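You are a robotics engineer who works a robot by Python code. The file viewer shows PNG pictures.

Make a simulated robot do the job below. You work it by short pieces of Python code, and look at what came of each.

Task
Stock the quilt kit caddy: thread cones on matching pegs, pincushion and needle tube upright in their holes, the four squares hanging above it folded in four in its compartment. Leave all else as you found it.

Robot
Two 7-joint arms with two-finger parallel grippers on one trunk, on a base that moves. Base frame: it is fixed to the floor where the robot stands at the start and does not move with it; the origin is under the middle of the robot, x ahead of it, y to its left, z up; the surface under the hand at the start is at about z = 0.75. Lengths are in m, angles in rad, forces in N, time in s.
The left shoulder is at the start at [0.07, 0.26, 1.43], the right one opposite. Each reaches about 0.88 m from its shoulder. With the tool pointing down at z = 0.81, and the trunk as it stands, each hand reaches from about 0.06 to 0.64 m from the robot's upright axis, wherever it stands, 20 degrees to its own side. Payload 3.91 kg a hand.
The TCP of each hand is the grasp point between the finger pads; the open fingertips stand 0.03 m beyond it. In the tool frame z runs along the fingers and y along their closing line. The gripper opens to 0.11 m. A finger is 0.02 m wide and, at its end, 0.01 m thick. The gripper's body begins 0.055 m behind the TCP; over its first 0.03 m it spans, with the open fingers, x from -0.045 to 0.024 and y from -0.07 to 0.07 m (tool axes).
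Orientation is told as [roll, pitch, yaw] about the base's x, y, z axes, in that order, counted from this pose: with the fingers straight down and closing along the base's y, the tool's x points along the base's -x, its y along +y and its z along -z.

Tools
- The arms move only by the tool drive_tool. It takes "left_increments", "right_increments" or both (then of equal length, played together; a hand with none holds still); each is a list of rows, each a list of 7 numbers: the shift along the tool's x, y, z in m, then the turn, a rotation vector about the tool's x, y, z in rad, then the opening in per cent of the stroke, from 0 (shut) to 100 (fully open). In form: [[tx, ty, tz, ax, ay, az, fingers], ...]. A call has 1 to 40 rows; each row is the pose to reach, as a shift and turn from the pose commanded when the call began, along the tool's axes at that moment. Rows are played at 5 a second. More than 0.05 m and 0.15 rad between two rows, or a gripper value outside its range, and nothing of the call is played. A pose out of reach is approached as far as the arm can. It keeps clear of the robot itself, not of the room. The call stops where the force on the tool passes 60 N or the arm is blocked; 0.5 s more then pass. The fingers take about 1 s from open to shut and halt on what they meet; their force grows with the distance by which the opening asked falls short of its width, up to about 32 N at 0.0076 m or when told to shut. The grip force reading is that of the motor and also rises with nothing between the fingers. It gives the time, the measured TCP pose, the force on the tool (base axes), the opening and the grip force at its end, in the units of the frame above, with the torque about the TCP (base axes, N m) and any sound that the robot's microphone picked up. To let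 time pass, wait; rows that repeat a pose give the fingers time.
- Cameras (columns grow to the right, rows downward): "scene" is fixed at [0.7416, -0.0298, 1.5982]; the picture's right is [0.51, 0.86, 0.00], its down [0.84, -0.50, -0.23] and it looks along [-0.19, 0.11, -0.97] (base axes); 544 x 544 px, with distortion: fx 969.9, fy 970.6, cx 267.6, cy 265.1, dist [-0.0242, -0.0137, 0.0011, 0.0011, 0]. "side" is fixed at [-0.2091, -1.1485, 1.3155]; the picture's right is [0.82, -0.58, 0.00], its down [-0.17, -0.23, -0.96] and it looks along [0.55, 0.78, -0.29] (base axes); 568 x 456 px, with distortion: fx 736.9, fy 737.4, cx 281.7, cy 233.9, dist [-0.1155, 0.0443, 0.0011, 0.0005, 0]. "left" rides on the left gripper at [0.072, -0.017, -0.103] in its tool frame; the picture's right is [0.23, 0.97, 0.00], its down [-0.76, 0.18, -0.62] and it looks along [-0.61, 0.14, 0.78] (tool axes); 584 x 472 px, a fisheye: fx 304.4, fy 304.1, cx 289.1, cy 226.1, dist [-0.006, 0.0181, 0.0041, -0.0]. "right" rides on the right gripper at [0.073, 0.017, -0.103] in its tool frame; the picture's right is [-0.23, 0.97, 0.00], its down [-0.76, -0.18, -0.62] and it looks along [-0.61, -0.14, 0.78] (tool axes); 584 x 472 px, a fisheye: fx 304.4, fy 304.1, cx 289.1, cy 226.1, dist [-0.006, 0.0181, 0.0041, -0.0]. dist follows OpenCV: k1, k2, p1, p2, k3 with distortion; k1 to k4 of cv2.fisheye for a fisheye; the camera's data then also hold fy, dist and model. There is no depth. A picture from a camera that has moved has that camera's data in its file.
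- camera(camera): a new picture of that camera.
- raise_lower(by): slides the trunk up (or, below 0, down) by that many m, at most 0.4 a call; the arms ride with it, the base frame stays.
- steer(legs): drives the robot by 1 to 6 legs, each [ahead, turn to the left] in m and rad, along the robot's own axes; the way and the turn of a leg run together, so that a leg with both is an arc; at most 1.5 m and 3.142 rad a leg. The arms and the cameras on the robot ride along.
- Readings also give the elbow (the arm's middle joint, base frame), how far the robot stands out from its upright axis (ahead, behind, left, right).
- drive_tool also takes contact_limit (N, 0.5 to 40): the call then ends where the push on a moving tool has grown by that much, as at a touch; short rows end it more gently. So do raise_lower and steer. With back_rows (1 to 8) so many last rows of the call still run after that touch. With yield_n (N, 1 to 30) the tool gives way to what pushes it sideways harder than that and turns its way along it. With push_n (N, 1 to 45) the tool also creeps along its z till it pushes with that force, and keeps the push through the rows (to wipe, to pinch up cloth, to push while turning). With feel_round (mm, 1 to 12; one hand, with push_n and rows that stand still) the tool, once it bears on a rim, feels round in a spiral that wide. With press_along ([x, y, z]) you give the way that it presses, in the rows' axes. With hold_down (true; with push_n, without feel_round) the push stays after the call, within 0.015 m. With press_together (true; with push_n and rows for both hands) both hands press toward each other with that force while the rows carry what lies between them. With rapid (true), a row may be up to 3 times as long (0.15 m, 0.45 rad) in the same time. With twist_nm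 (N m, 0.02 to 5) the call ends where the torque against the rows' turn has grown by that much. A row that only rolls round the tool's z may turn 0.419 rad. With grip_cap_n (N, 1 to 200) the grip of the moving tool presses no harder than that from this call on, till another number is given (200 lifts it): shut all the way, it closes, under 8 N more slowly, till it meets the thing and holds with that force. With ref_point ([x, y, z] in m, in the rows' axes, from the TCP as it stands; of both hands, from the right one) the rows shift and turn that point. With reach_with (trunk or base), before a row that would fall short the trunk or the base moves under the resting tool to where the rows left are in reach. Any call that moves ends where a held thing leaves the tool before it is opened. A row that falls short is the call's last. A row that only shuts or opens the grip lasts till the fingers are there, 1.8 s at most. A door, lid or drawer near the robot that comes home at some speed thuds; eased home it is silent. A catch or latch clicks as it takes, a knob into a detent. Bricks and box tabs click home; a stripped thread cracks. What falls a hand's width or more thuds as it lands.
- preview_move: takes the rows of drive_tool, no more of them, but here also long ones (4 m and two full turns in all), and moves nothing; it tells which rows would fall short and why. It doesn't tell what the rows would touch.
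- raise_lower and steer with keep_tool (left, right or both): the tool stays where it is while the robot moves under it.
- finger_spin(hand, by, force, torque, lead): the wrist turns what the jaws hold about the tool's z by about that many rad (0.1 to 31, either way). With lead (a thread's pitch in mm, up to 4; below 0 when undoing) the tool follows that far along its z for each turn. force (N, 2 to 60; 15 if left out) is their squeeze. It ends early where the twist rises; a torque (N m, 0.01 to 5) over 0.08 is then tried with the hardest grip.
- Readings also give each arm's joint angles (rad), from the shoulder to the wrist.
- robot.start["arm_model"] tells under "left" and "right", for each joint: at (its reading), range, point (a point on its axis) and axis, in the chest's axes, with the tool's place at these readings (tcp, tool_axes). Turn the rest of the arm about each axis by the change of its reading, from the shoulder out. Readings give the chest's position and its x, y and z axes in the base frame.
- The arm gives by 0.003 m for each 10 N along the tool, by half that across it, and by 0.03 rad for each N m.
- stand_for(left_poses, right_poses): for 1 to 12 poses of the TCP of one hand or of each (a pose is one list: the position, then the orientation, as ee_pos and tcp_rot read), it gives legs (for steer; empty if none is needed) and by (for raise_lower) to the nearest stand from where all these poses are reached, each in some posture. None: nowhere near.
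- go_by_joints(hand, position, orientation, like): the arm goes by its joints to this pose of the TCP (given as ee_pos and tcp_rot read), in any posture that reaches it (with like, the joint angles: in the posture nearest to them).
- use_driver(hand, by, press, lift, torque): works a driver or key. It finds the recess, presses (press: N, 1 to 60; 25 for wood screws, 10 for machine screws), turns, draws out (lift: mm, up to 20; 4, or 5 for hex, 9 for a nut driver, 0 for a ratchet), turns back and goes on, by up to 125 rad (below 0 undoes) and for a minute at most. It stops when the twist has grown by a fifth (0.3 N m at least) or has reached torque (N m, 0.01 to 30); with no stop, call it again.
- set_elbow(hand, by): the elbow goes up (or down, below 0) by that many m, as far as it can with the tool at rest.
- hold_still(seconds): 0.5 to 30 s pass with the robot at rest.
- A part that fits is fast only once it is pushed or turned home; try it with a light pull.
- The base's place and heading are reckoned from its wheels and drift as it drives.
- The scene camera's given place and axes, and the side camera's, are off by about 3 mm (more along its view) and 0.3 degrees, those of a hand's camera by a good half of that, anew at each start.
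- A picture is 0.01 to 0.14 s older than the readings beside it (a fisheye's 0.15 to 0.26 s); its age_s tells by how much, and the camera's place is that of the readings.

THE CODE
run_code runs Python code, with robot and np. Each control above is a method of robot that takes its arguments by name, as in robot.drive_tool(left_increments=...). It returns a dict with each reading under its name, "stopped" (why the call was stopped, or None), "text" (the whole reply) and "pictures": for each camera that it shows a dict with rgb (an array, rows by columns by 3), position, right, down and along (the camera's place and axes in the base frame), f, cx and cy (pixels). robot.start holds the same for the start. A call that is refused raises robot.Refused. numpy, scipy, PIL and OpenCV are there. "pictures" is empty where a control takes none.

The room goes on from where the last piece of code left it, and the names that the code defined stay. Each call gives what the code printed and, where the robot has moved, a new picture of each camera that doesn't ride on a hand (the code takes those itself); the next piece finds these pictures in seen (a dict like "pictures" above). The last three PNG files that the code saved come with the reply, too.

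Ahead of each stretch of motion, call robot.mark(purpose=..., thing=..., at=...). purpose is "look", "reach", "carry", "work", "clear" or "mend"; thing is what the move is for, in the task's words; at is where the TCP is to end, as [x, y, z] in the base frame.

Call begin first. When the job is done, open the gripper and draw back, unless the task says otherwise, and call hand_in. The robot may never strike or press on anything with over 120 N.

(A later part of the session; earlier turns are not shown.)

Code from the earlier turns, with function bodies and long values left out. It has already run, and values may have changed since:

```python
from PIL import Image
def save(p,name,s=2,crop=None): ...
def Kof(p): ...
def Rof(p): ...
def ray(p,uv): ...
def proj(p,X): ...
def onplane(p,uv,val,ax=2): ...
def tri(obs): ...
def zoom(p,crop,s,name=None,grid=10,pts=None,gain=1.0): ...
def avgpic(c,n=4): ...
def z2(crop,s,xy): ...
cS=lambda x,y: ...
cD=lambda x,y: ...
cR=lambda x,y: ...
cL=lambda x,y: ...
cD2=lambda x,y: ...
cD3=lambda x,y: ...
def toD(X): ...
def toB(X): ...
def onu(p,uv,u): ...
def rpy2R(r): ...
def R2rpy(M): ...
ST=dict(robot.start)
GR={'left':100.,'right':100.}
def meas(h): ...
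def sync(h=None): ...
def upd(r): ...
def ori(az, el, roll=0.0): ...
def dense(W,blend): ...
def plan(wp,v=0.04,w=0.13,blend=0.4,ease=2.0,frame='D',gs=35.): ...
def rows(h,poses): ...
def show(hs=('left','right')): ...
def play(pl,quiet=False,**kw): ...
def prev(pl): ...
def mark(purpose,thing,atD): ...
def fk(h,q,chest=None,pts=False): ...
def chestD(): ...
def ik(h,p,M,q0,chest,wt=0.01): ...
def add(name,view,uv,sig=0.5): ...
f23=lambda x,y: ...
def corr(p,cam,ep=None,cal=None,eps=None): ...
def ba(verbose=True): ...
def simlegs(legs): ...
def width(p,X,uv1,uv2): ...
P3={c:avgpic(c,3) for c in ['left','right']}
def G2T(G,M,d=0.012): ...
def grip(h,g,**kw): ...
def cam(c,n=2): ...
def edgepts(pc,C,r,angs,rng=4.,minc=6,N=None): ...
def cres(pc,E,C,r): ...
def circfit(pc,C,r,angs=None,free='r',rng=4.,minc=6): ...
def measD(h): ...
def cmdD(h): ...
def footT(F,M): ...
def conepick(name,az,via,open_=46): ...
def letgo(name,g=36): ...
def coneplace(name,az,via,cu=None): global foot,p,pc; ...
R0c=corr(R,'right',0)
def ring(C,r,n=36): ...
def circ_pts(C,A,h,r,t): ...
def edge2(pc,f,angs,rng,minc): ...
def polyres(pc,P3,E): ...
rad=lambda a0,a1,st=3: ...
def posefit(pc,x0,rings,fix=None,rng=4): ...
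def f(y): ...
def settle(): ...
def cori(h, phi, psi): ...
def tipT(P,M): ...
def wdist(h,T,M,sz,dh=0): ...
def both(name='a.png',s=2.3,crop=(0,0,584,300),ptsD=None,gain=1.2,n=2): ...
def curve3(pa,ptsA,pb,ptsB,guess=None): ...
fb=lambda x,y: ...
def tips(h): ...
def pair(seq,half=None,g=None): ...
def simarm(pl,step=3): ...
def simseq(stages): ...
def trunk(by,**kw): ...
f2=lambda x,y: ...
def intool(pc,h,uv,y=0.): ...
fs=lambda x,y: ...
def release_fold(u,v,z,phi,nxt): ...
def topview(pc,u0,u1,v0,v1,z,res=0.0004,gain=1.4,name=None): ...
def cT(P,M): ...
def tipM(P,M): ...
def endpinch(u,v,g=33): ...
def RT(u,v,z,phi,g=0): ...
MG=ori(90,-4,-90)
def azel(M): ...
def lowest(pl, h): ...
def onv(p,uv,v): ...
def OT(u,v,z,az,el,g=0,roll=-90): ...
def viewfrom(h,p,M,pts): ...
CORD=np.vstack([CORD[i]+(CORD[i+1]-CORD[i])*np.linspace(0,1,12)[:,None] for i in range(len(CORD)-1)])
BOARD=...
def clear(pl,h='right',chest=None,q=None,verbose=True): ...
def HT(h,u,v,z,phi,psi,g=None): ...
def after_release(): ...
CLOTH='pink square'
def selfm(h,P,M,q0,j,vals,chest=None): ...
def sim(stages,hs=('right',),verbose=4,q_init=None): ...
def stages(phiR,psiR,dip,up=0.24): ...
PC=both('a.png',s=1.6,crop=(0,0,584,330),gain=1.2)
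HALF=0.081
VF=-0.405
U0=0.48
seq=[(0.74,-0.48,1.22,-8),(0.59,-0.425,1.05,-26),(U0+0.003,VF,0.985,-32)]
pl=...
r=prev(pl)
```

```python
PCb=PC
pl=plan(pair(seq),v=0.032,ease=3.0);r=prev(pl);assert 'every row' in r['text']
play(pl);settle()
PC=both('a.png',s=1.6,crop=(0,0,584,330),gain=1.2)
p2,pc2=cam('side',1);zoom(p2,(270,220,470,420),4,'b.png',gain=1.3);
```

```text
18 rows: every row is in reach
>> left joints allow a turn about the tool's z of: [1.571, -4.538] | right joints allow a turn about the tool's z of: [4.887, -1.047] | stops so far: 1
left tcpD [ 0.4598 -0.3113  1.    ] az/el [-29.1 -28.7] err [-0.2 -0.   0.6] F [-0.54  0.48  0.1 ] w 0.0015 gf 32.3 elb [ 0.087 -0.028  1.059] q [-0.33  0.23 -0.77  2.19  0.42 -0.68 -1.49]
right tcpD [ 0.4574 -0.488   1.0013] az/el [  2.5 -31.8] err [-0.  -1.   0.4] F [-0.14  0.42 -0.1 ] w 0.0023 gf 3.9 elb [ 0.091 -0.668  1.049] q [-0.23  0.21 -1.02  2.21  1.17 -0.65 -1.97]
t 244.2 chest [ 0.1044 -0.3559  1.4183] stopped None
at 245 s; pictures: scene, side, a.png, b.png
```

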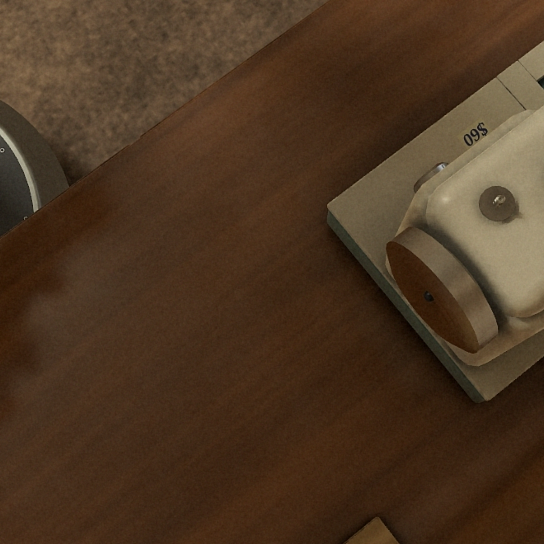

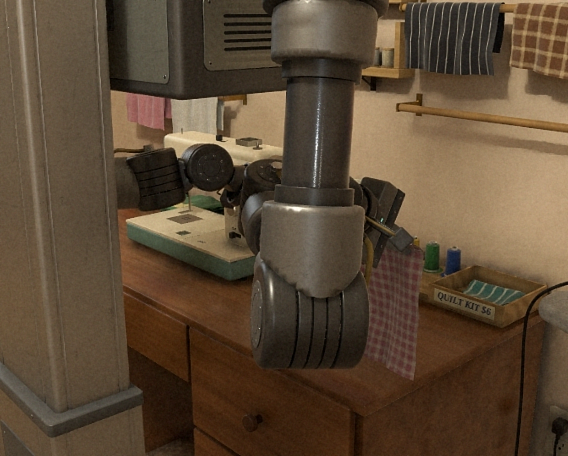

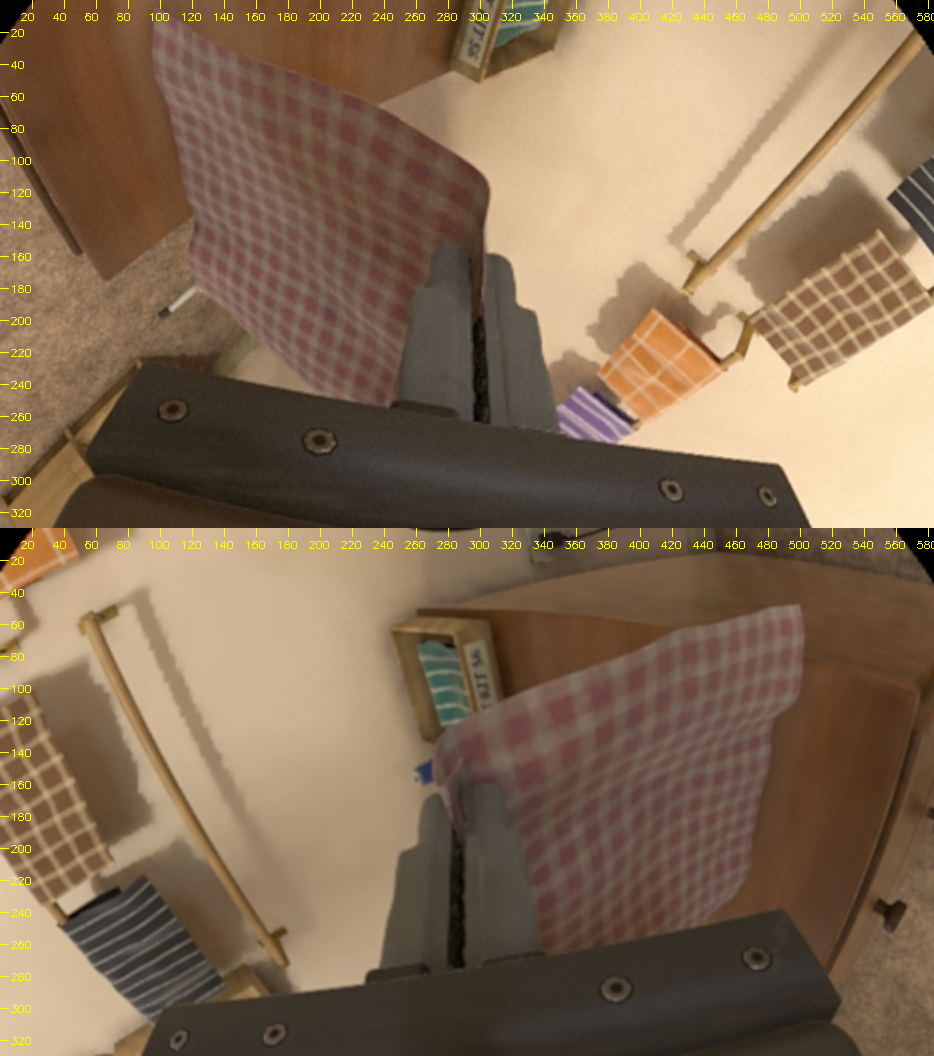

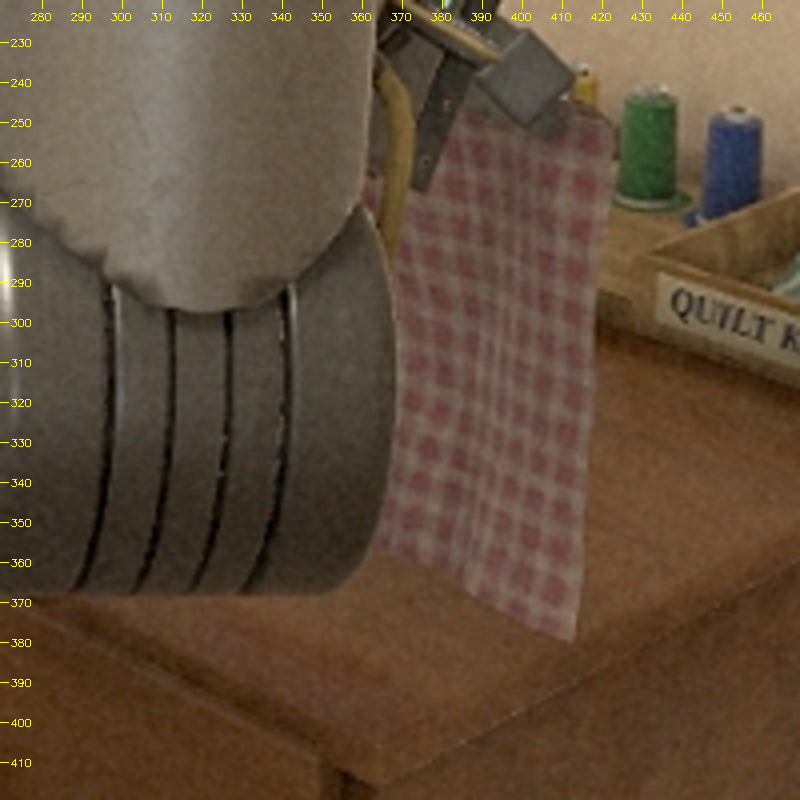

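```python
X,e=tri([(PC['left'],(118,168)),(PC['right'],(500.5,48)),(pc2,(413,380))]);print('R',toD(X).round(4),e)
X,e=tri([(PC['left'],(118,168)),(PC['right'],(500.5,48))]);print('R',toD(X).round(4),e)
for u in(0.48,0.49,0.50): print(onu(PC['left'],(98,8),u).round(3))
print(tips('left'),tips('right'))
```

```text
R [ 0.4727 -0.5157  0.7723] [array([4.7, 2.6]), array([-2.6,  3.3]), array([-2.5,  4.8])]
R [ 0.4724 -0.5174  0.7631] [array([ 1.1, -0.4]), array([1.6, 0.3])]
[ 0.48  -0.289  0.817]
[ 0.49  -0.3    0.792]
[ 0.5   -0.311  0.768]
[ 0.483 -0.324  0.985] [ 0.483 -0.486  0.985]
at 245 s; pictures: none, as the robot has not moved
```

```python
PC={};raw={}
for h in('left','right','side'): raw[h],PC[h]=cam(h,1)
a=zoom(raw['left'],(70,0,230,200),4,gain=1.5);b=zoom(raw['right'],(400,30,560,280),3.2,gain=1.5);c=zoom(raw['side'],(345,300,445,400),8,gain=1.4)
Image.fromarray(np.hstack([a,b,c])).save('a.png')
```

```text
at 245 s; pictures: a.png
```

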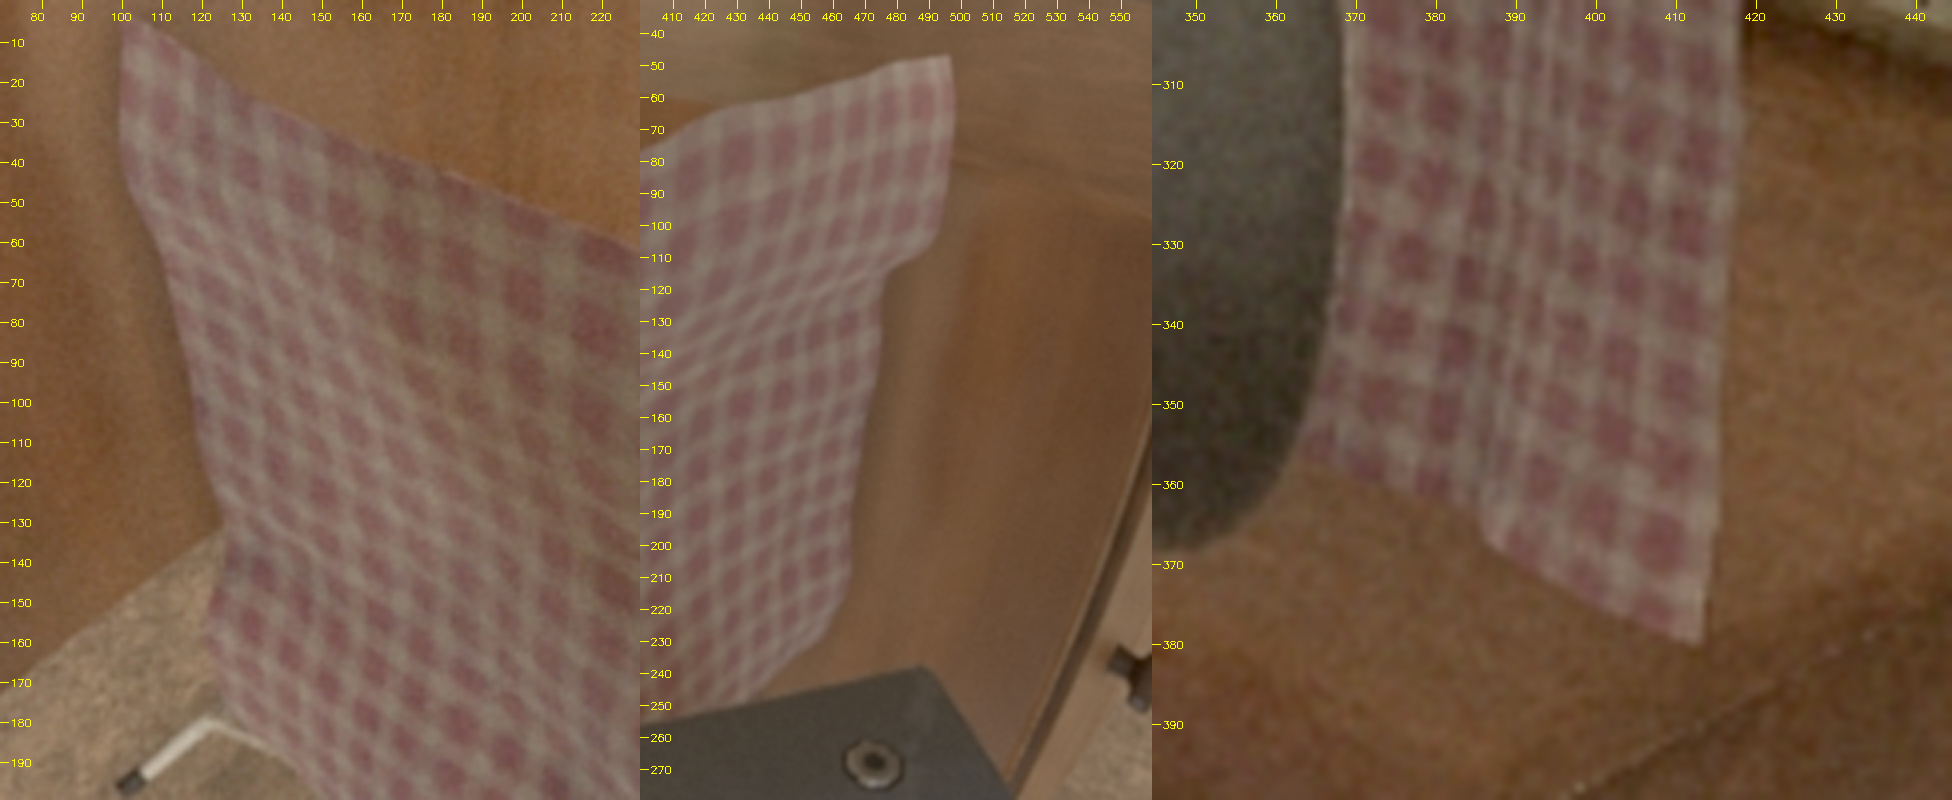

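```python
for pl_px in[(122,168),(123,173),(126,178)]:
    X,e=tri([(PC['left'],pl_px),(PC['right'],(496.5,47)),(PC['side'],(413,380))]);print('R',toD(X).round(4),e)
X,e=tri([(PC['right'],(496.5,47)),(PC['side'],(413,380))]);print('R',toD(X).round(4),e)
X,e=tri([(PC['left'],(101,3)),(PC['right'],(455,230))]);print('L',toD(X).round(4),e)
print(curve3(PC['side'],[(363,357),(374,361),(385,365),(388,368),(400,374)],PC['right'],[(496.5,47),(498,70),(493,105),(477,116),(473,145),(467,180),(465,210),(455,230)]).round(3))
print(curve3(PC['side'],[(363,357),(374,361),(385,365),(388,368),(400,374)],PC['left'],[(101,3),(99,25),(101,45),(109,62),(117,92),(121,118),(126,131),(121,155),(123,173)]).round(3))
```

```text
R [ 0.4754 -0.5162  0.7736] [array([2.9, 2.1]), array([-2. ,  3.3]), array([-1.1,  3.5])]
R [ 0.4726 -0.5184  0.7776] [array([2.4, 1.2]), array([-0.8,  1.9]), array([-0.9,  2.3])]
R [ 0.4704 -0.5207  0.7822] [array([0.5, 0.3]), array([-0.4,  0.2]), array([-0.4,  0.5])]
R [ 0.4696 -0.5214  0.7837] [array([-0.3, -0.4]), array([-0.2,  0. ])]
L [ 0.4972 -0.3018  0.78  ] [array([-1.4,  0.3]), array([-0.8, -0.2])]
[[ 0.493 -0.404  0.772  0.2  ]
 [ 0.491 -0.429  0.775  0.   ]
 [ 0.48  -0.459  0.783  0.   ]
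 [ 0.468 -0.474  0.787  0.2  ]
 [ 0.466 -0.499  0.787  0.   ]]
[[ 0.499 -0.399  0.768  0.1  ]
 [ 0.495 -0.425  0.772  0.1  ]
 [ 0.494 -0.449  0.774  0.   ]
 [ 0.495 -0.454  0.77   0.1  ]
 [ 0.47  -0.497  0.785  0.   ]]
at 245 s; pictures: none, as the robot has not moved
```

```python
VF=-0.395
mark('work',CLOTH,pair([(U0+0.037,VF,0.767,-47)])['left'][0][0])
pl=plan(pair([(U0+0.002,VF,0.963,-32),(U0+0.118,VF,0.853,-44)]),v=0.025,blend=0.3);r=prev(pl);assert 'every row' in r['text']
play(pl);settle()
PC=both('a.png',s=1.6,crop=(0,0,584,330),gain=1.4)
a=topview(PC['right'],0.43,0.65,-0.55,-0.25,0.752,res=0.0004)
b=topview(PC['left'],0.43,0.65,-0.55,-0.25,0.752,res=0.0004)
Image.fromarray(np.hstack([b,a])).save('b.png')
```

```text
10 rows: every row is in reach
>> left joints allow a turn about the tool's z of: [3.316, -1.745] | right joints allow a turn about the tool's z of: [1.396, -4.363] | stops so far: 1
left tcpD [ 0.5787 -0.3015  0.8723] az/el [-33.  -38.8] err [ 0.2 -0.1  0.4] F [0.04 0.3  0.1 ] w 0.0015 gf 31.9 elb [ 0.218 -0.026  1.047] q [ 0.02  0.25 -0.67  1.63 -0.02 -0.61 -0.92]
right tcpD [ 0.5761 -0.4783  0.8739] az/el [  2.8 -43.7] err [-0.2 -1.2  0.1] F [ 0.   0.  -0.1] w 0.0023 gf 4.2 elb [ 0.203 -0.666  1.044] q [ 0.06  0.18 -0.87  1.62  0.62 -0.83 -1.32]
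t 247.7 chest [ 0.1044 -0.3559  1.4183] stopped None
at 248 s; pictures: scene, side, a.png, b.png
```

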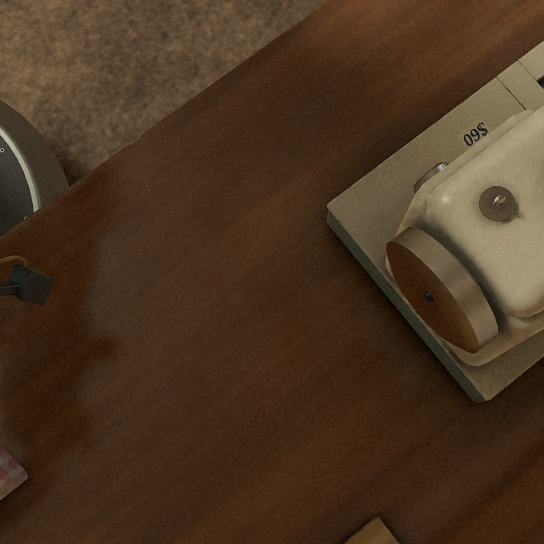

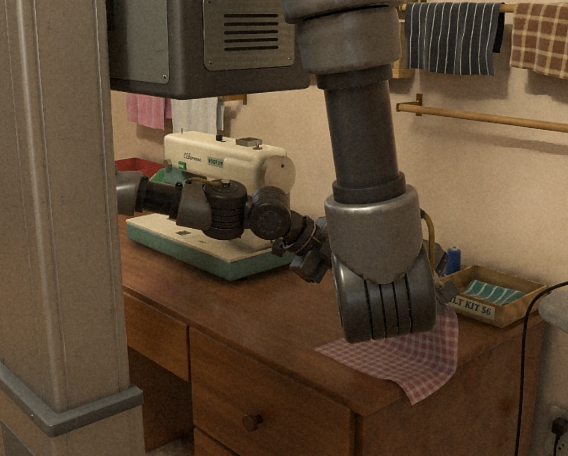

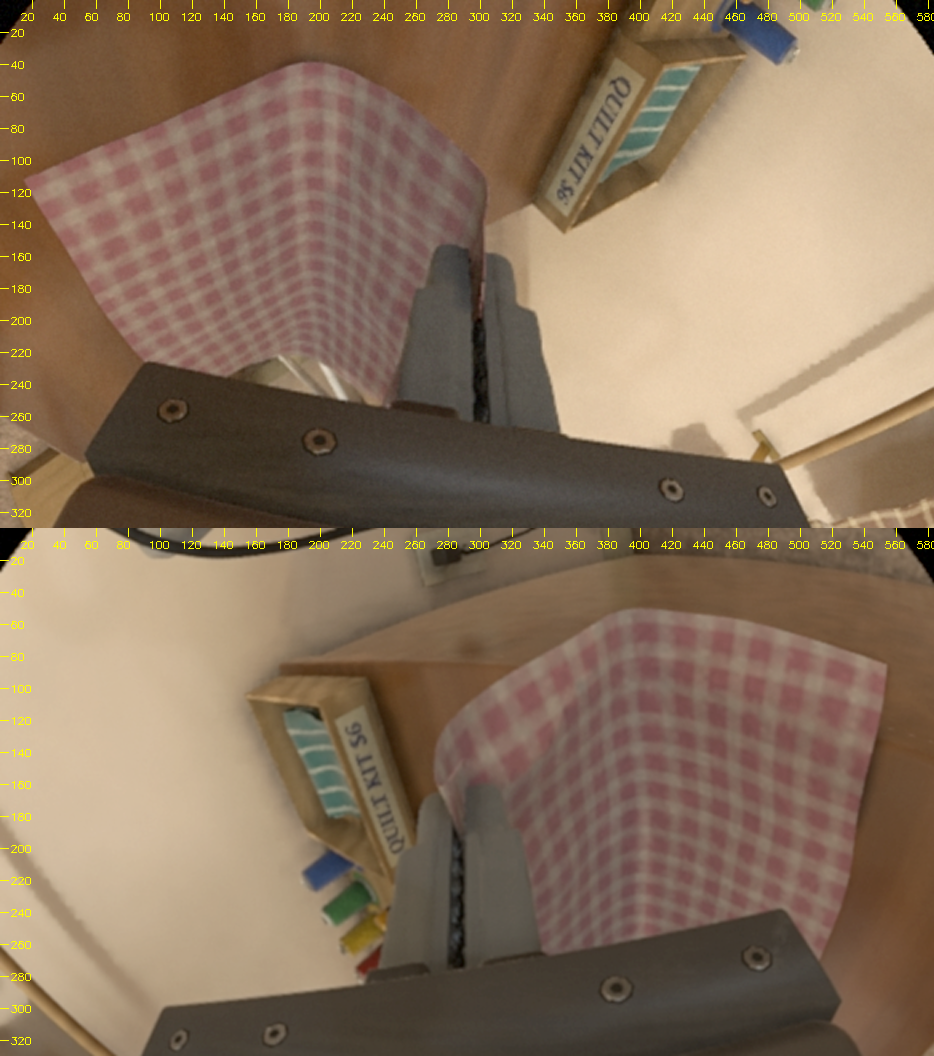

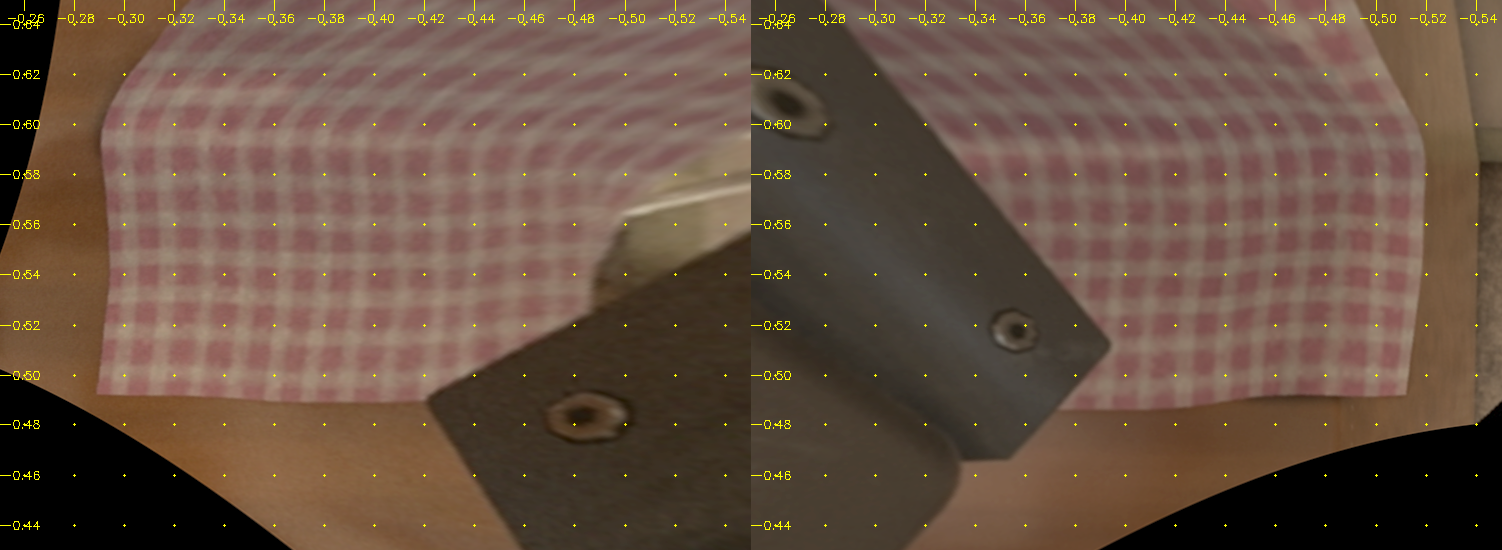

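```python
VF2=-0.403;UF=0.524
pl=plan(pair([(0.56,-0.399,0.825,-45),(0.532,VF2,0.787,-47),(UF,VF2,0.767,-47)]),v=0.02);r=prev(pl);assert 'every row' in r['text']
play(pl);settle()
PC=both('a.png',s=2.2,crop=(60,0,524,280),gain=1.4)
p2,pc2=cam('side',2);zoom(p2,(290,300,490,430),5,'b.png',gain=1.3);
```

```text
8 rows: every row is in reach
>> left joints allow a turn about the tool's z of: [3.316, -1.745] | right joints allow a turn about the tool's z of: [1.745, -3.665] | stops so far: 1
left tcpD [ 0.5052 -0.3103  0.7874] az/el [-34.3 -41.3] err [-0.2 -1.   0.5] F [-0.64  0.49  0.5 ] w 0.0015 gf 32.4 elb [ 0.177 -0.042  1.043] q [-0.09  0.21 -0.74  1.44  0.1  -0.4  -0.98]
right tcpD [ 0.5041 -0.4868  0.7891] az/el [  2.9 -47. ] err [ 0.8 -1.7  0.2] F [ 0.14  0.28 -0.4 ] w 0.0023 gf 3.9 elb [ 0.158 -0.669  1.042] q [-0.06  0.2  -0.89  1.46  0.58 -0.64 -1.2 ]
t 250.2 chest [ 0.1045 -0.3561  1.4183] stopped None
at 251 s; pictures: scene, side, a.png, b.png
```

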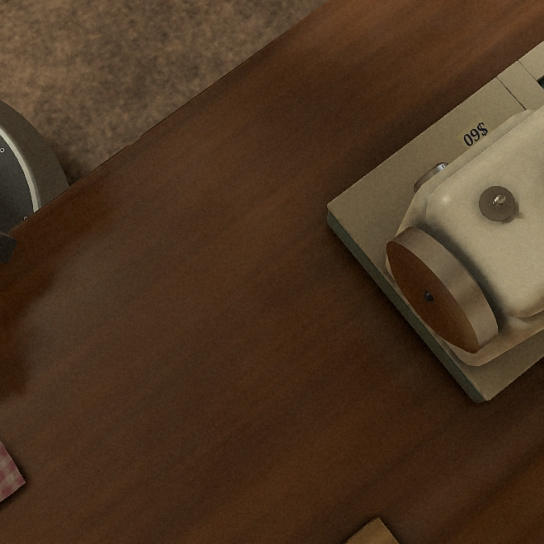

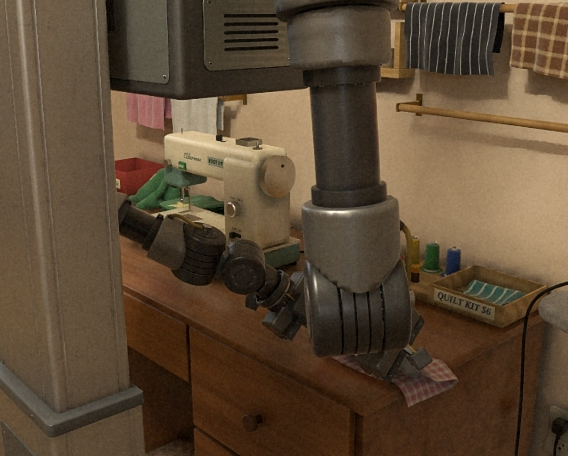

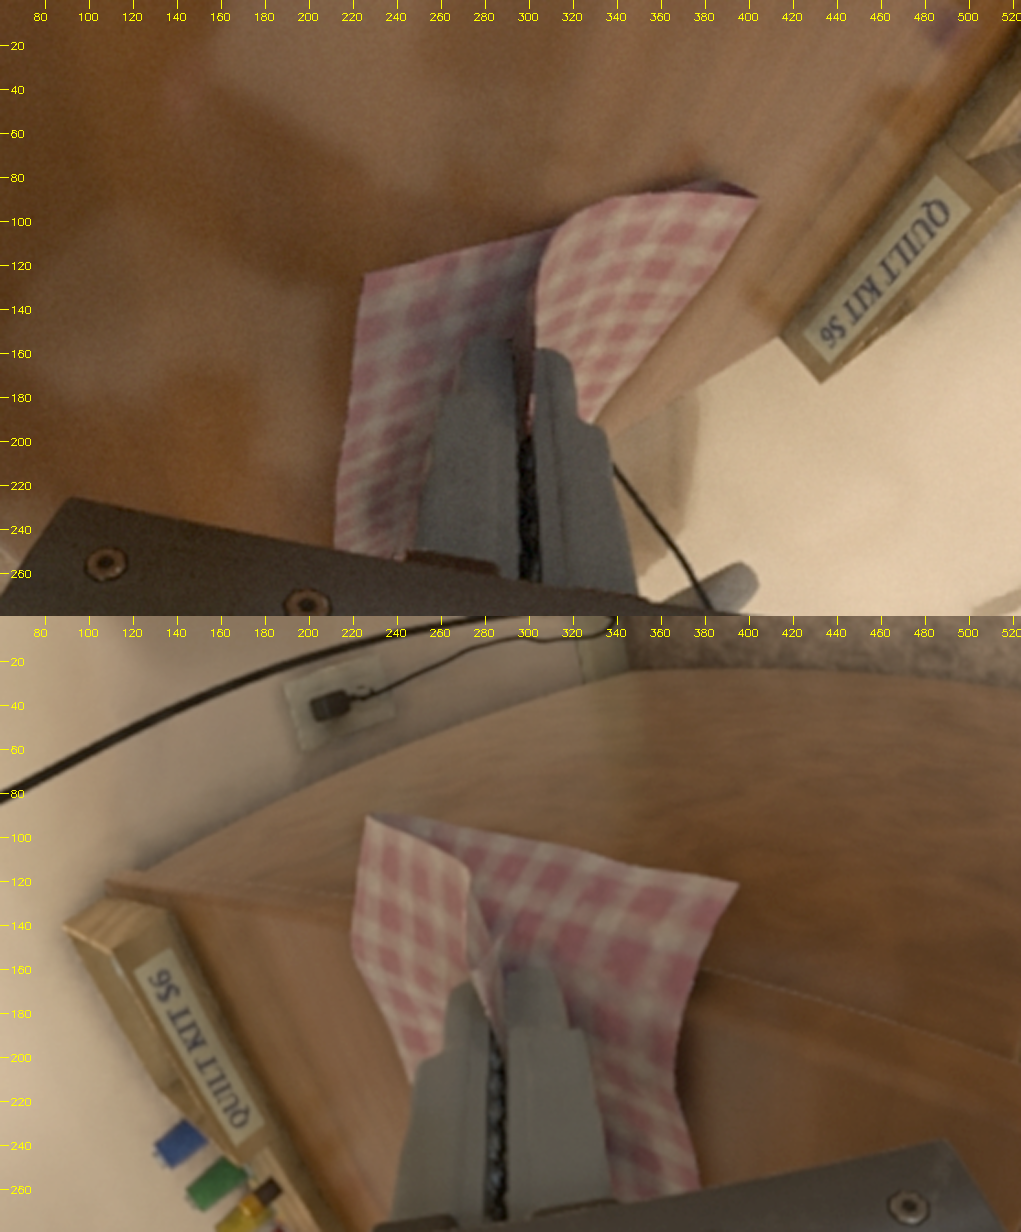

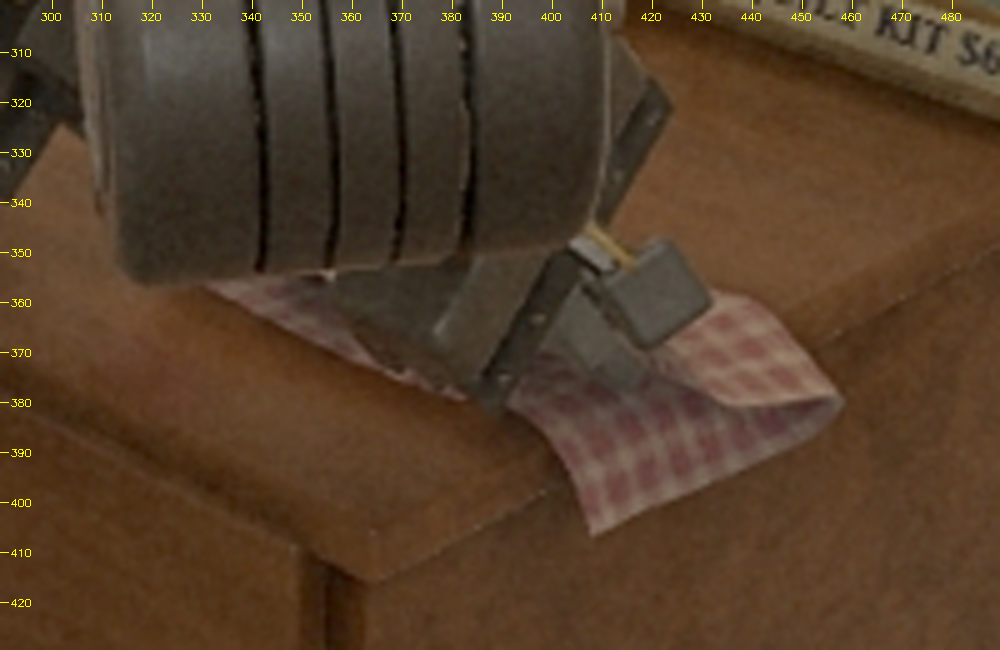

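```python
ps,psc=cam('scene')
print('spine L scene',toD(onplane(psc,(25.5,483),0.757)).round(4))
print('spine L cam',toD(onplane(PC['left'],(404,89),0.76)).round(4),'edge L',toD(onplane(PC['left'],(225,123),0.751)).round(4))
X,e=tri([(PC['left'],(404,89)),(psc,(25.5,483))]);print(toD(X).round(4),e)
X,e=tri([(PC['right'],(226,90)),(pc2,(458,380))]);print('spine R',toD(X).round(4),e)
X,e=tri([(PC['right'],(395.5,121)),(pc2,(408.5,406.5))]);print('edge R',toD(X).round(4),e)
X,e=tri([(PC['right'],(272,166)),(pc2,(420,373))]);print('top R',toD(X).round(4),e)
a=topview(PC['right'],0.45,0.65,-0.55,-0.40,0.752,res=0.0003)
b=topview(PC['left'],0.45,0.65,-0.40,-0.25,0.752,res=0.0003)
Image.fromarray(np.hstack([b,a])).save('b.png')
```

```text
spine L scene [ 0.6062 -0.2938  0.757 ]
spine L cam [ 0.6154 -0.2978  0.76  ] edge L [ 0.4954 -0.2874  0.751 ]
[ 0.6071 -0.2928  0.7631] [array([ 0.1, -0.3]), array([-0.2,  0. ])]
spine R [ 0.6005 -0.5205  0.7353] [array([ 1.4, -0.3]), array([ 0.3, -0.5])]
edge R [ 0.4858 -0.5043  0.7249] [array([-0.7, -1.5]), array([-0.5, -0.1])]
top R [ 0.5817 -0.458   0.7311] [array([1.1, 1. ]), array([ 0.6, -0.1])]
at 251 s; pictures: b.png
```

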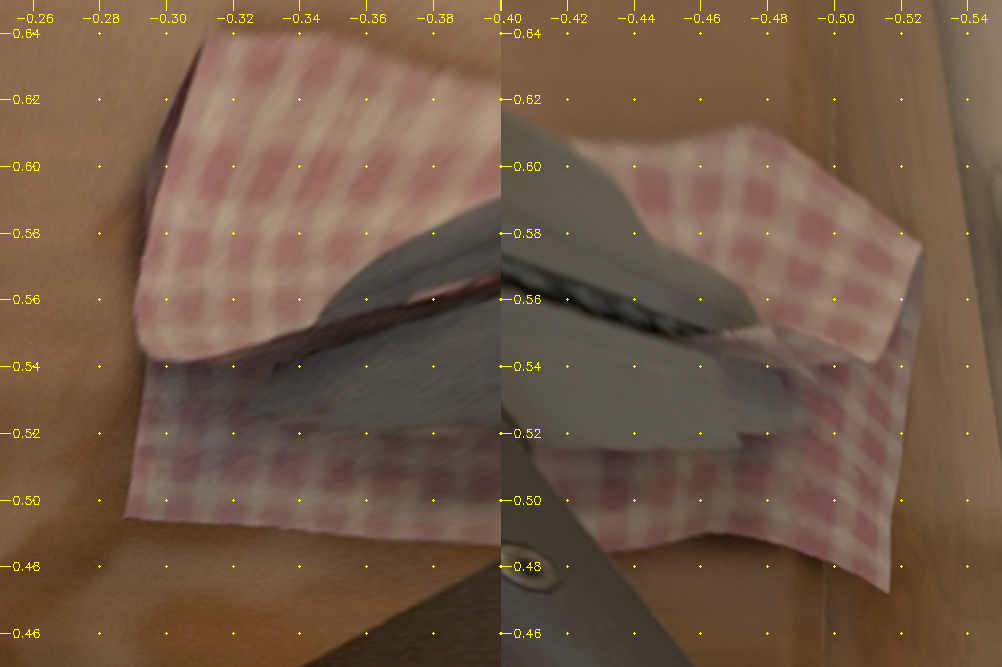

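```python
UG=0.546
preS=tipT((0.535,-0.548,0.752),MG)
def nxt_after_fold():
    return {'right':[(np.array([0.49,-0.53,0.86]),ori(30,-32,-90),40),(np.array([0.52,-0.57,0.895]),ori(65,-15,-90),55),(preS+[0,0,0.148],MG,66)],
            'left':[HT('left',0.50,-0.27,0.87,-38,22,25),HT('left',0.57,-0.21,1.03,-22,18,45),HT('left',0.63,-0.18,1.13,-10,14,58)]}
wp=pair([(UF-0.04,VF2,0.775,-47,HALF+0.004,14)]);nx=nxt_after_fold()
for h in wp: wp[h]+=nx[h]
pl=plan(wp,v=0.04,blend=[0.25]+[0.4]*5);prev(pl);clear(pl);print(lowest(pl,'right'));simarm(pl,3)
print([toD(onplane(P3['right'],px,0.845)).round(3)[:2] for px in[(430,5),(445,70),(460,130),(485,185),(510,212),(535,217),(560,200),(583,175)]])
```

```text
16 rows: every row is in reach
clear [0.198 0.215 0.207 0.197 0.189 0.184 0.179 0.165 0.145 0.125 0.105 0.086 0.069 0.053 0.044 0.041]
[0.761 0.765 0.778 0.791 0.803 0.813 0.879 0.891 0.902 9.    9.    9.    9.    9.    9.    9.   ]
left 2 tcp [ 0.469 -0.293  0.82 ] wr [ 0.345 -0.215  0.941] el [ 0.14 -0.01  1.05] [-0.21  0.27 -0.75  1.64  0.19 -0.45 -1.05] 0.0
left 5 tcp [ 0.482 -0.26   0.887] wr [ 0.343 -0.189  0.995] el [0.12 0.01 1.06] [-0.26  0.35 -0.72  1.87  0.28 -0.51 -1.15] 0.0
left 8 tcp [ 0.514 -0.227  0.972] wr [ 0.358 -0.162  1.059] el [0.12 0.04 1.07] [-0.26  0.41 -0.67  2.08  0.34 -0.58 -1.25] 0.0
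left 11 tcp [ 0.555 -0.196  1.057] wr [ 0.384 -0.14   1.119] el [0.15 0.05 1.07] [-0.2   0.45 -0.6   2.24  0.38 -0.64 -1.32] 0.0
left 14 tcp [ 0.597 -0.175  1.129] wr [ 0.417 -0.128  1.163] el [0.18 0.05 1.07] [-0.1   0.44 -0.53  2.29  0.4  -0.67 -1.37] 0.0
left 15 tcp [ 0.601 -0.173  1.135] wr [ 0.42  -0.127  1.167] el [0.19 0.05 1.07] [-0.08  0.44 -0.53  2.29  0.4  -0.68 -1.37] 0.0
right 2 tcp [ 0.471 -0.5    0.814] wr [ 0.334 -0.526  0.943] el [ 0.13 -0.72  1.05] [-0.13  0.34 -0.94  1.63  0.54 -0.57 -1.22] 0.0
right 5 tcp [ 0.489 -0.528  0.855] wr [ 0.35  -0.608  0.957] el [ 0.16 -0.81  1.09] [-0.05  0.59 -0.97  1.72  0.25 -0.31 -1.11] 0.0
right 8 tcp [ 0.507 -0.552  0.879] wr [ 0.393 -0.686  0.952] el [ 0.2  -0.86  1.13] [ 0.11  0.75 -1.01  1.61 -0.    0.13 -1.04] 0.0
right 11 tcp [ 0.523 -0.571  0.896] wr [ 0.458 -0.744  0.938] el [ 0.26 -0.86  1.15] [ 0.34  0.76 -1.13  1.35 -0.24  0.65 -1.11] 0.0
right 14 tcp [ 0.534 -0.577  0.902] wr [ 0.528 -0.767  0.917] el [ 0.35 -0.83  1.16] [ 0.64  0.63 -1.47  0.95 -0.38  1.18 -1.23] 0.0
right 15 tcp [ 0.535 -0.578  0.902] wr [ 0.535 -0.767  0.915] el [ 0.36 -0.82  1.16] [ 0.67  0.61 -1.51  0.9  -0.38  1.23 -1.24] 0.0
[array([ 0.854, -0.727]), array([ 0.839, -0.665]), array([ 0.815, -0.611]), array([ 0.769, -0.576]), array([ 0.73 , -0.572]), array([ 0.703, -0.586]), array([ 0.685, -0.612]), array([ 0.673, -0.636])]
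at 251 s; pictures: scene, side
```

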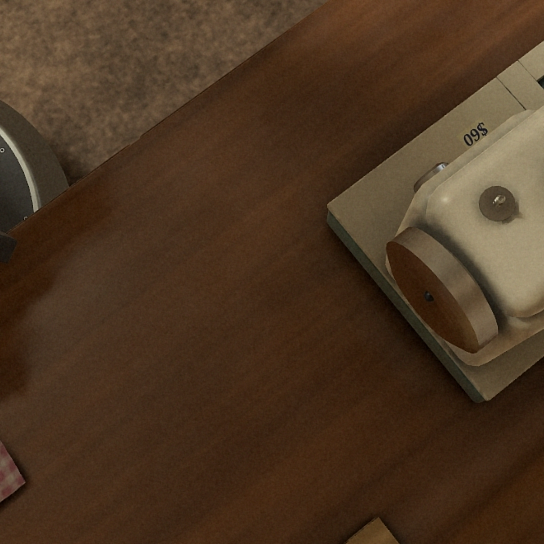

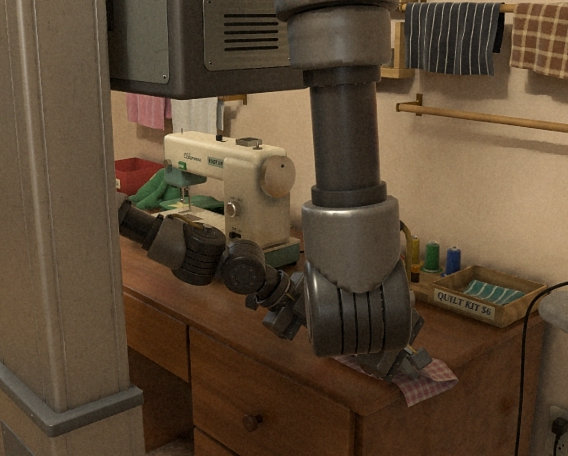

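```python
print([toD(onplane(R0c,px,0.835)).round(3)[:2] for px in[(2,264),(60,270),(125,277)]])
pl=release_fold(UF,VF2,0.767,-47,nxt_after_fold())
play(pl);settle()
pr,prc=cam('right',2);zoom(pr,(200,0,584,300),2.5,'a.png',grid=20,gain=1.4)
p2,pc2=cam('side',2);zoom(p2,(290,300,490,430),5,'b.png',gain=1.3);
```

```text
[array([ 0.581, -0.883]), array([ 0.638, -0.741]), array([ 0.686, -0.629])]
>> left joints allow a turn about the tool's z of: [3.316, -1.745] | right joints allow a turn about the tool's z of: [1.745, -3.84] | stops so far: 1
16 rows: every row is in reach
>> left joints allow a turn about the tool's z of: [1.571, -4.363] | right joints allow a turn about the tool's z of: [5.061, -3.142] | stops so far: 1
left tcpD [ 0.6012 -0.173   1.1354] az/el [-14.2  -9.8] err [-0.1 -0.3  0.3] F [-0.75  0.41  0.2 ] w 0.0627 gf 0.0 elb [0.188 0.048 1.068] q [-0.08  0.44 -0.53  2.3   0.4  -0.68 -1.38]
right tcpD [ 0.5355 -0.58    0.903 ] az/el [90.3 -4.2] err [ 0.8 -2.   0.9] F [ 0.24 -0.44  0.4 ] w 0.0718 gf 0.0 elb [ 0.362 -0.818  1.163] q [ 0.67  0.61 -1.5   0.89 -0.43  1.24 -1.28]
t 255.5 chest [ 0.1042 -0.3563  1.4184] stopped None
at 256 s; pictures: scene, side, a.png, b.png
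```

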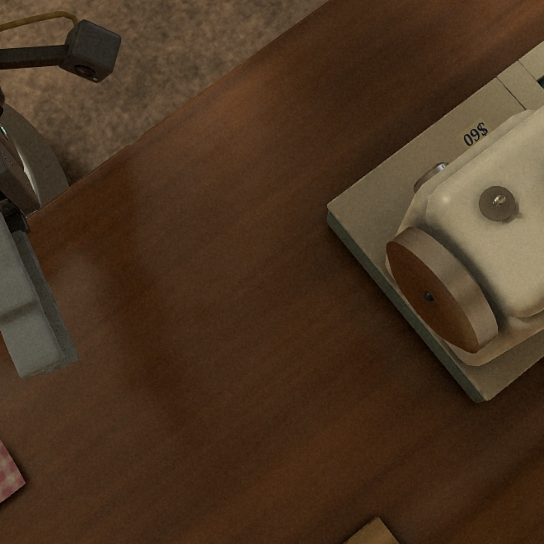

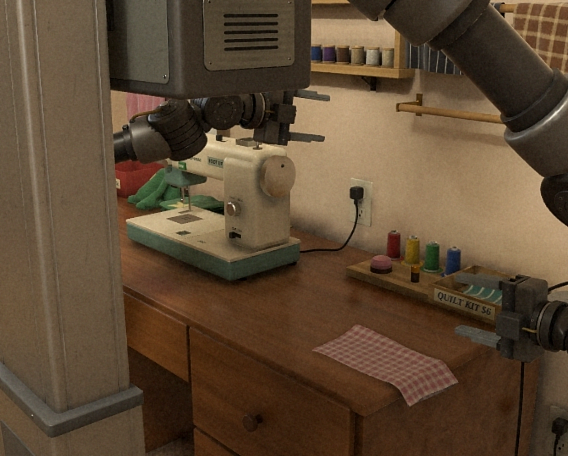

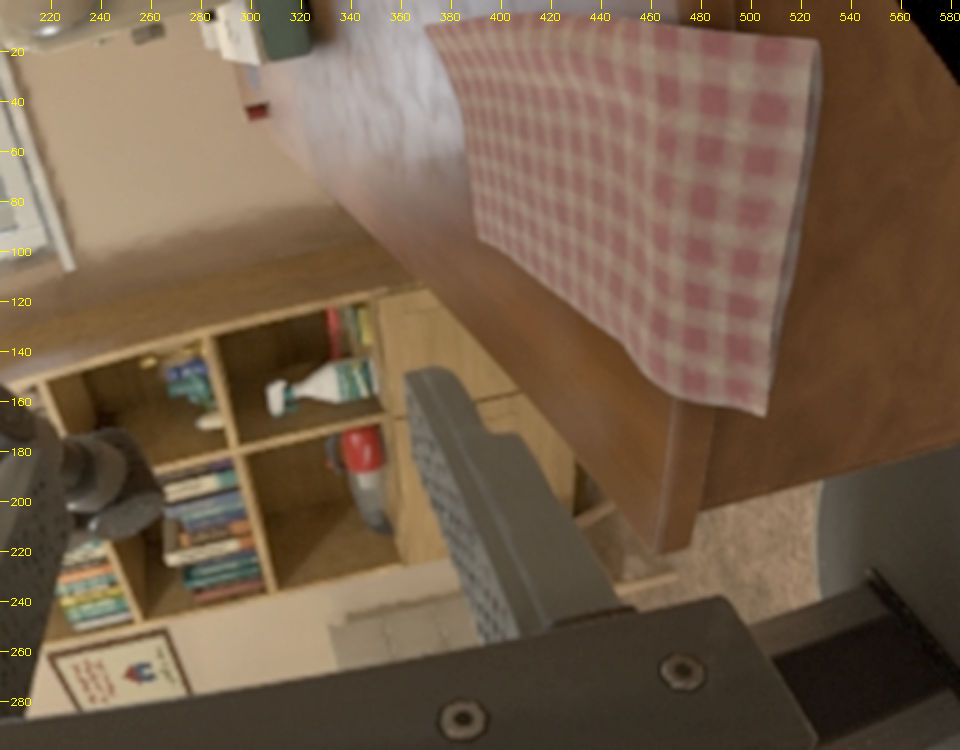

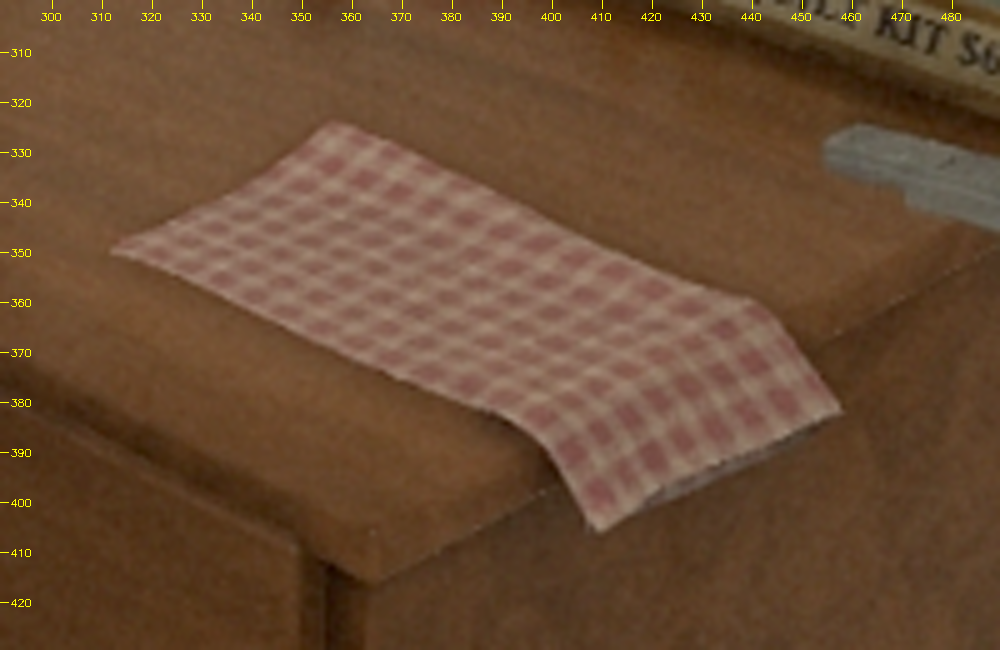

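```python
BOARD=np.vstack([BOARD,np.array([(u,v,z) for u,v in[(0.686,-0.629),(0.66,-0.685),(0.638,-0.741),(0.626,-0.77),(0.612,-0.80),(0.60,-0.84),(0.581,-0.883)] for z in(0.825,0.845)])]);OBS=np.vstack([CORD,BOARD])
for obs in[[(prc,(506,165.5)),(pc2,(409,406))],[(prc,(527,16)),(pc2,(458.5,381.5))],[(prc,(391,94)),(pc2,(312,350))]]:
    X,e=tri(obs);print(toD(X).round(4),e)
print('desk corner',onu(prc,(462,221),0.414).round(4),toD(onplane(prc,(462,221),0.75)).round(4),toD(onplane(prc,(470,160),0.75)).round(4))
mark('reach',CLOTH,tipT((UG,-0.487,0.7505),MG))
play(plan({'right':[(tipT((0.526,-0.539,0.898),MG),MG,70)]},v=0.02,ease=0),quiet=True)
trunk(-0.148);settle();show()
pr,prc=cam('right',2);zoom(pr,(150,0,450,260),3,'a.png',grid=20,gain=1.4);
```

```text
[ 0.4832 -0.5082  0.728 ] [array([-0.2, -0.1]), array([0.1, 0.1])]
[ 0.6006 -0.5213  0.7316] [array([-0.2, -0. ]), array([0. , 0.1])]
[ 0.4867 -0.2934  0.7495] [array([0.3, 0.1]), array([-0. , -0.3])]
desk corner [ 0.414  -0.4864  0.751 ] [ 0.4126 -0.485   0.75  ] [ 0.4801 -0.4852  0.75  ]
>> right joints allow a turn about the tool's z of: [5.061, -3.142] | stops so far: 1
left tcpD [ 0.6018 -0.1726  0.9875] az/el [-14.2  -9.8] err [0.4 0.2 0.4] F [-0.3   0.75  0.1 ] w 0.0627 gf 0.0 elb [0.191 0.05  0.921] q [-0.08  0.45 -0.54  2.3   0.41 -0.68 -1.37]
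right tcpD [ 0.526  -0.5703  0.7526] az/el [90.4 -4.2] err [ 0.2 -1.3  0.5] F [-0.31 -0.06  0.1 ] w 0.0768 gf 0.0 elb [ 0.354 -0.82   1.012] q [ 0.65  0.62 -1.48  0.94 -0.44  1.19 -1.29]
t 259.8 chest [ 0.1045 -0.356   1.2706] stopped None
at 260 s; pictures: scene, side, a.png
```

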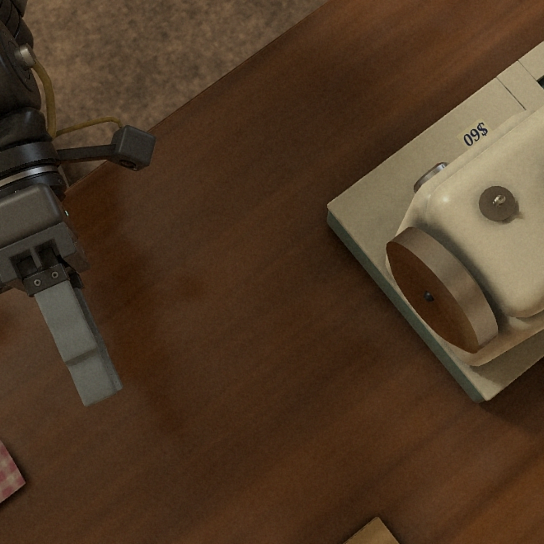

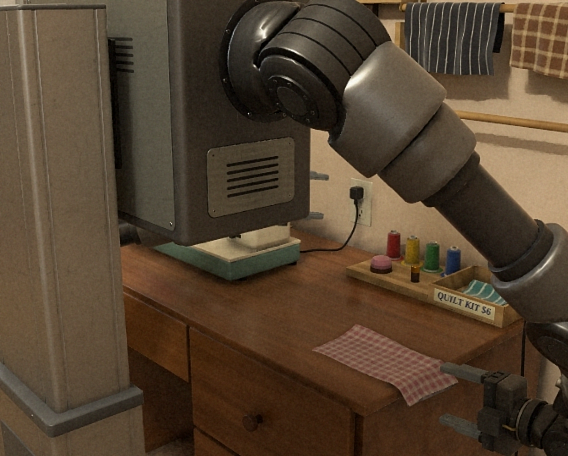

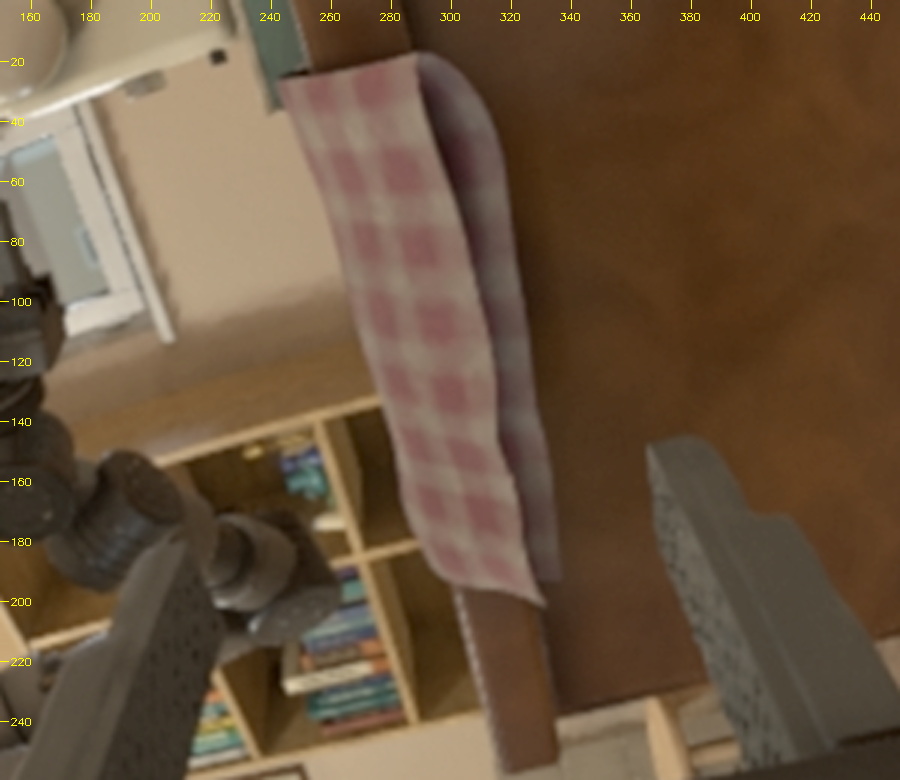

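```python
for px in[(316,50),(325,110),(333,150),(337,193)]: print(px,onv(prc,px,-0.509).round(4))
G=tipT((0.543,-0.488,0.7505),MG)
pl=plan({'right':[(tipT((0.54,-0.512,0.7505),MG),MG,68),(G,MG,66)]},v=0.02,ease=1.5);assert clear(pl)>0.008
play(pl,quiet=True)
play(plan({'right':[(G,MG,0)]},ease=0,gs=16.))
pr,prc=cam('right',2);zoom(pr,(150,20,450,260),3,'a.png',grid=20,gain=1.5)
p2,pc2=cam('side',2);zoom(p2,(295,310,495,440),5,'b.png',gain=1.5);
```

```text
(316, 50) [ 0.58   -0.509   0.7201]
(325, 110) [ 0.5453 -0.509   0.722 ]
(333, 150) [ 0.5195 -0.509   0.7217]
(337, 193) [ 0.4885 -0.509   0.7238]
clear [0.039 0.036 0.036 0.041 0.042]
>> right joints allow a turn about the tool's z of: [5.061, -3.142] | stops so far: 1
>> right joints allow a turn about the tool's z of: [5.061, -3.142] | stops so far: 1
right tcpD [ 0.5437 -0.5194  0.7531] az/el [90.2 -4. ] err [ 0.9 -1.4  0.5] F [-0.23 -0.17  1.7 ] w 0.0023 gf 31.9 elb [ 0.367 -0.793  1.001] q [ 0.65  0.53 -1.45  0.93 -0.43  1.12 -1.25]
t 263.7 chest [ 0.1044 -0.3559  1.2706] stopped None
at 264 s; pictures: scene, side, a.png, b.png
```

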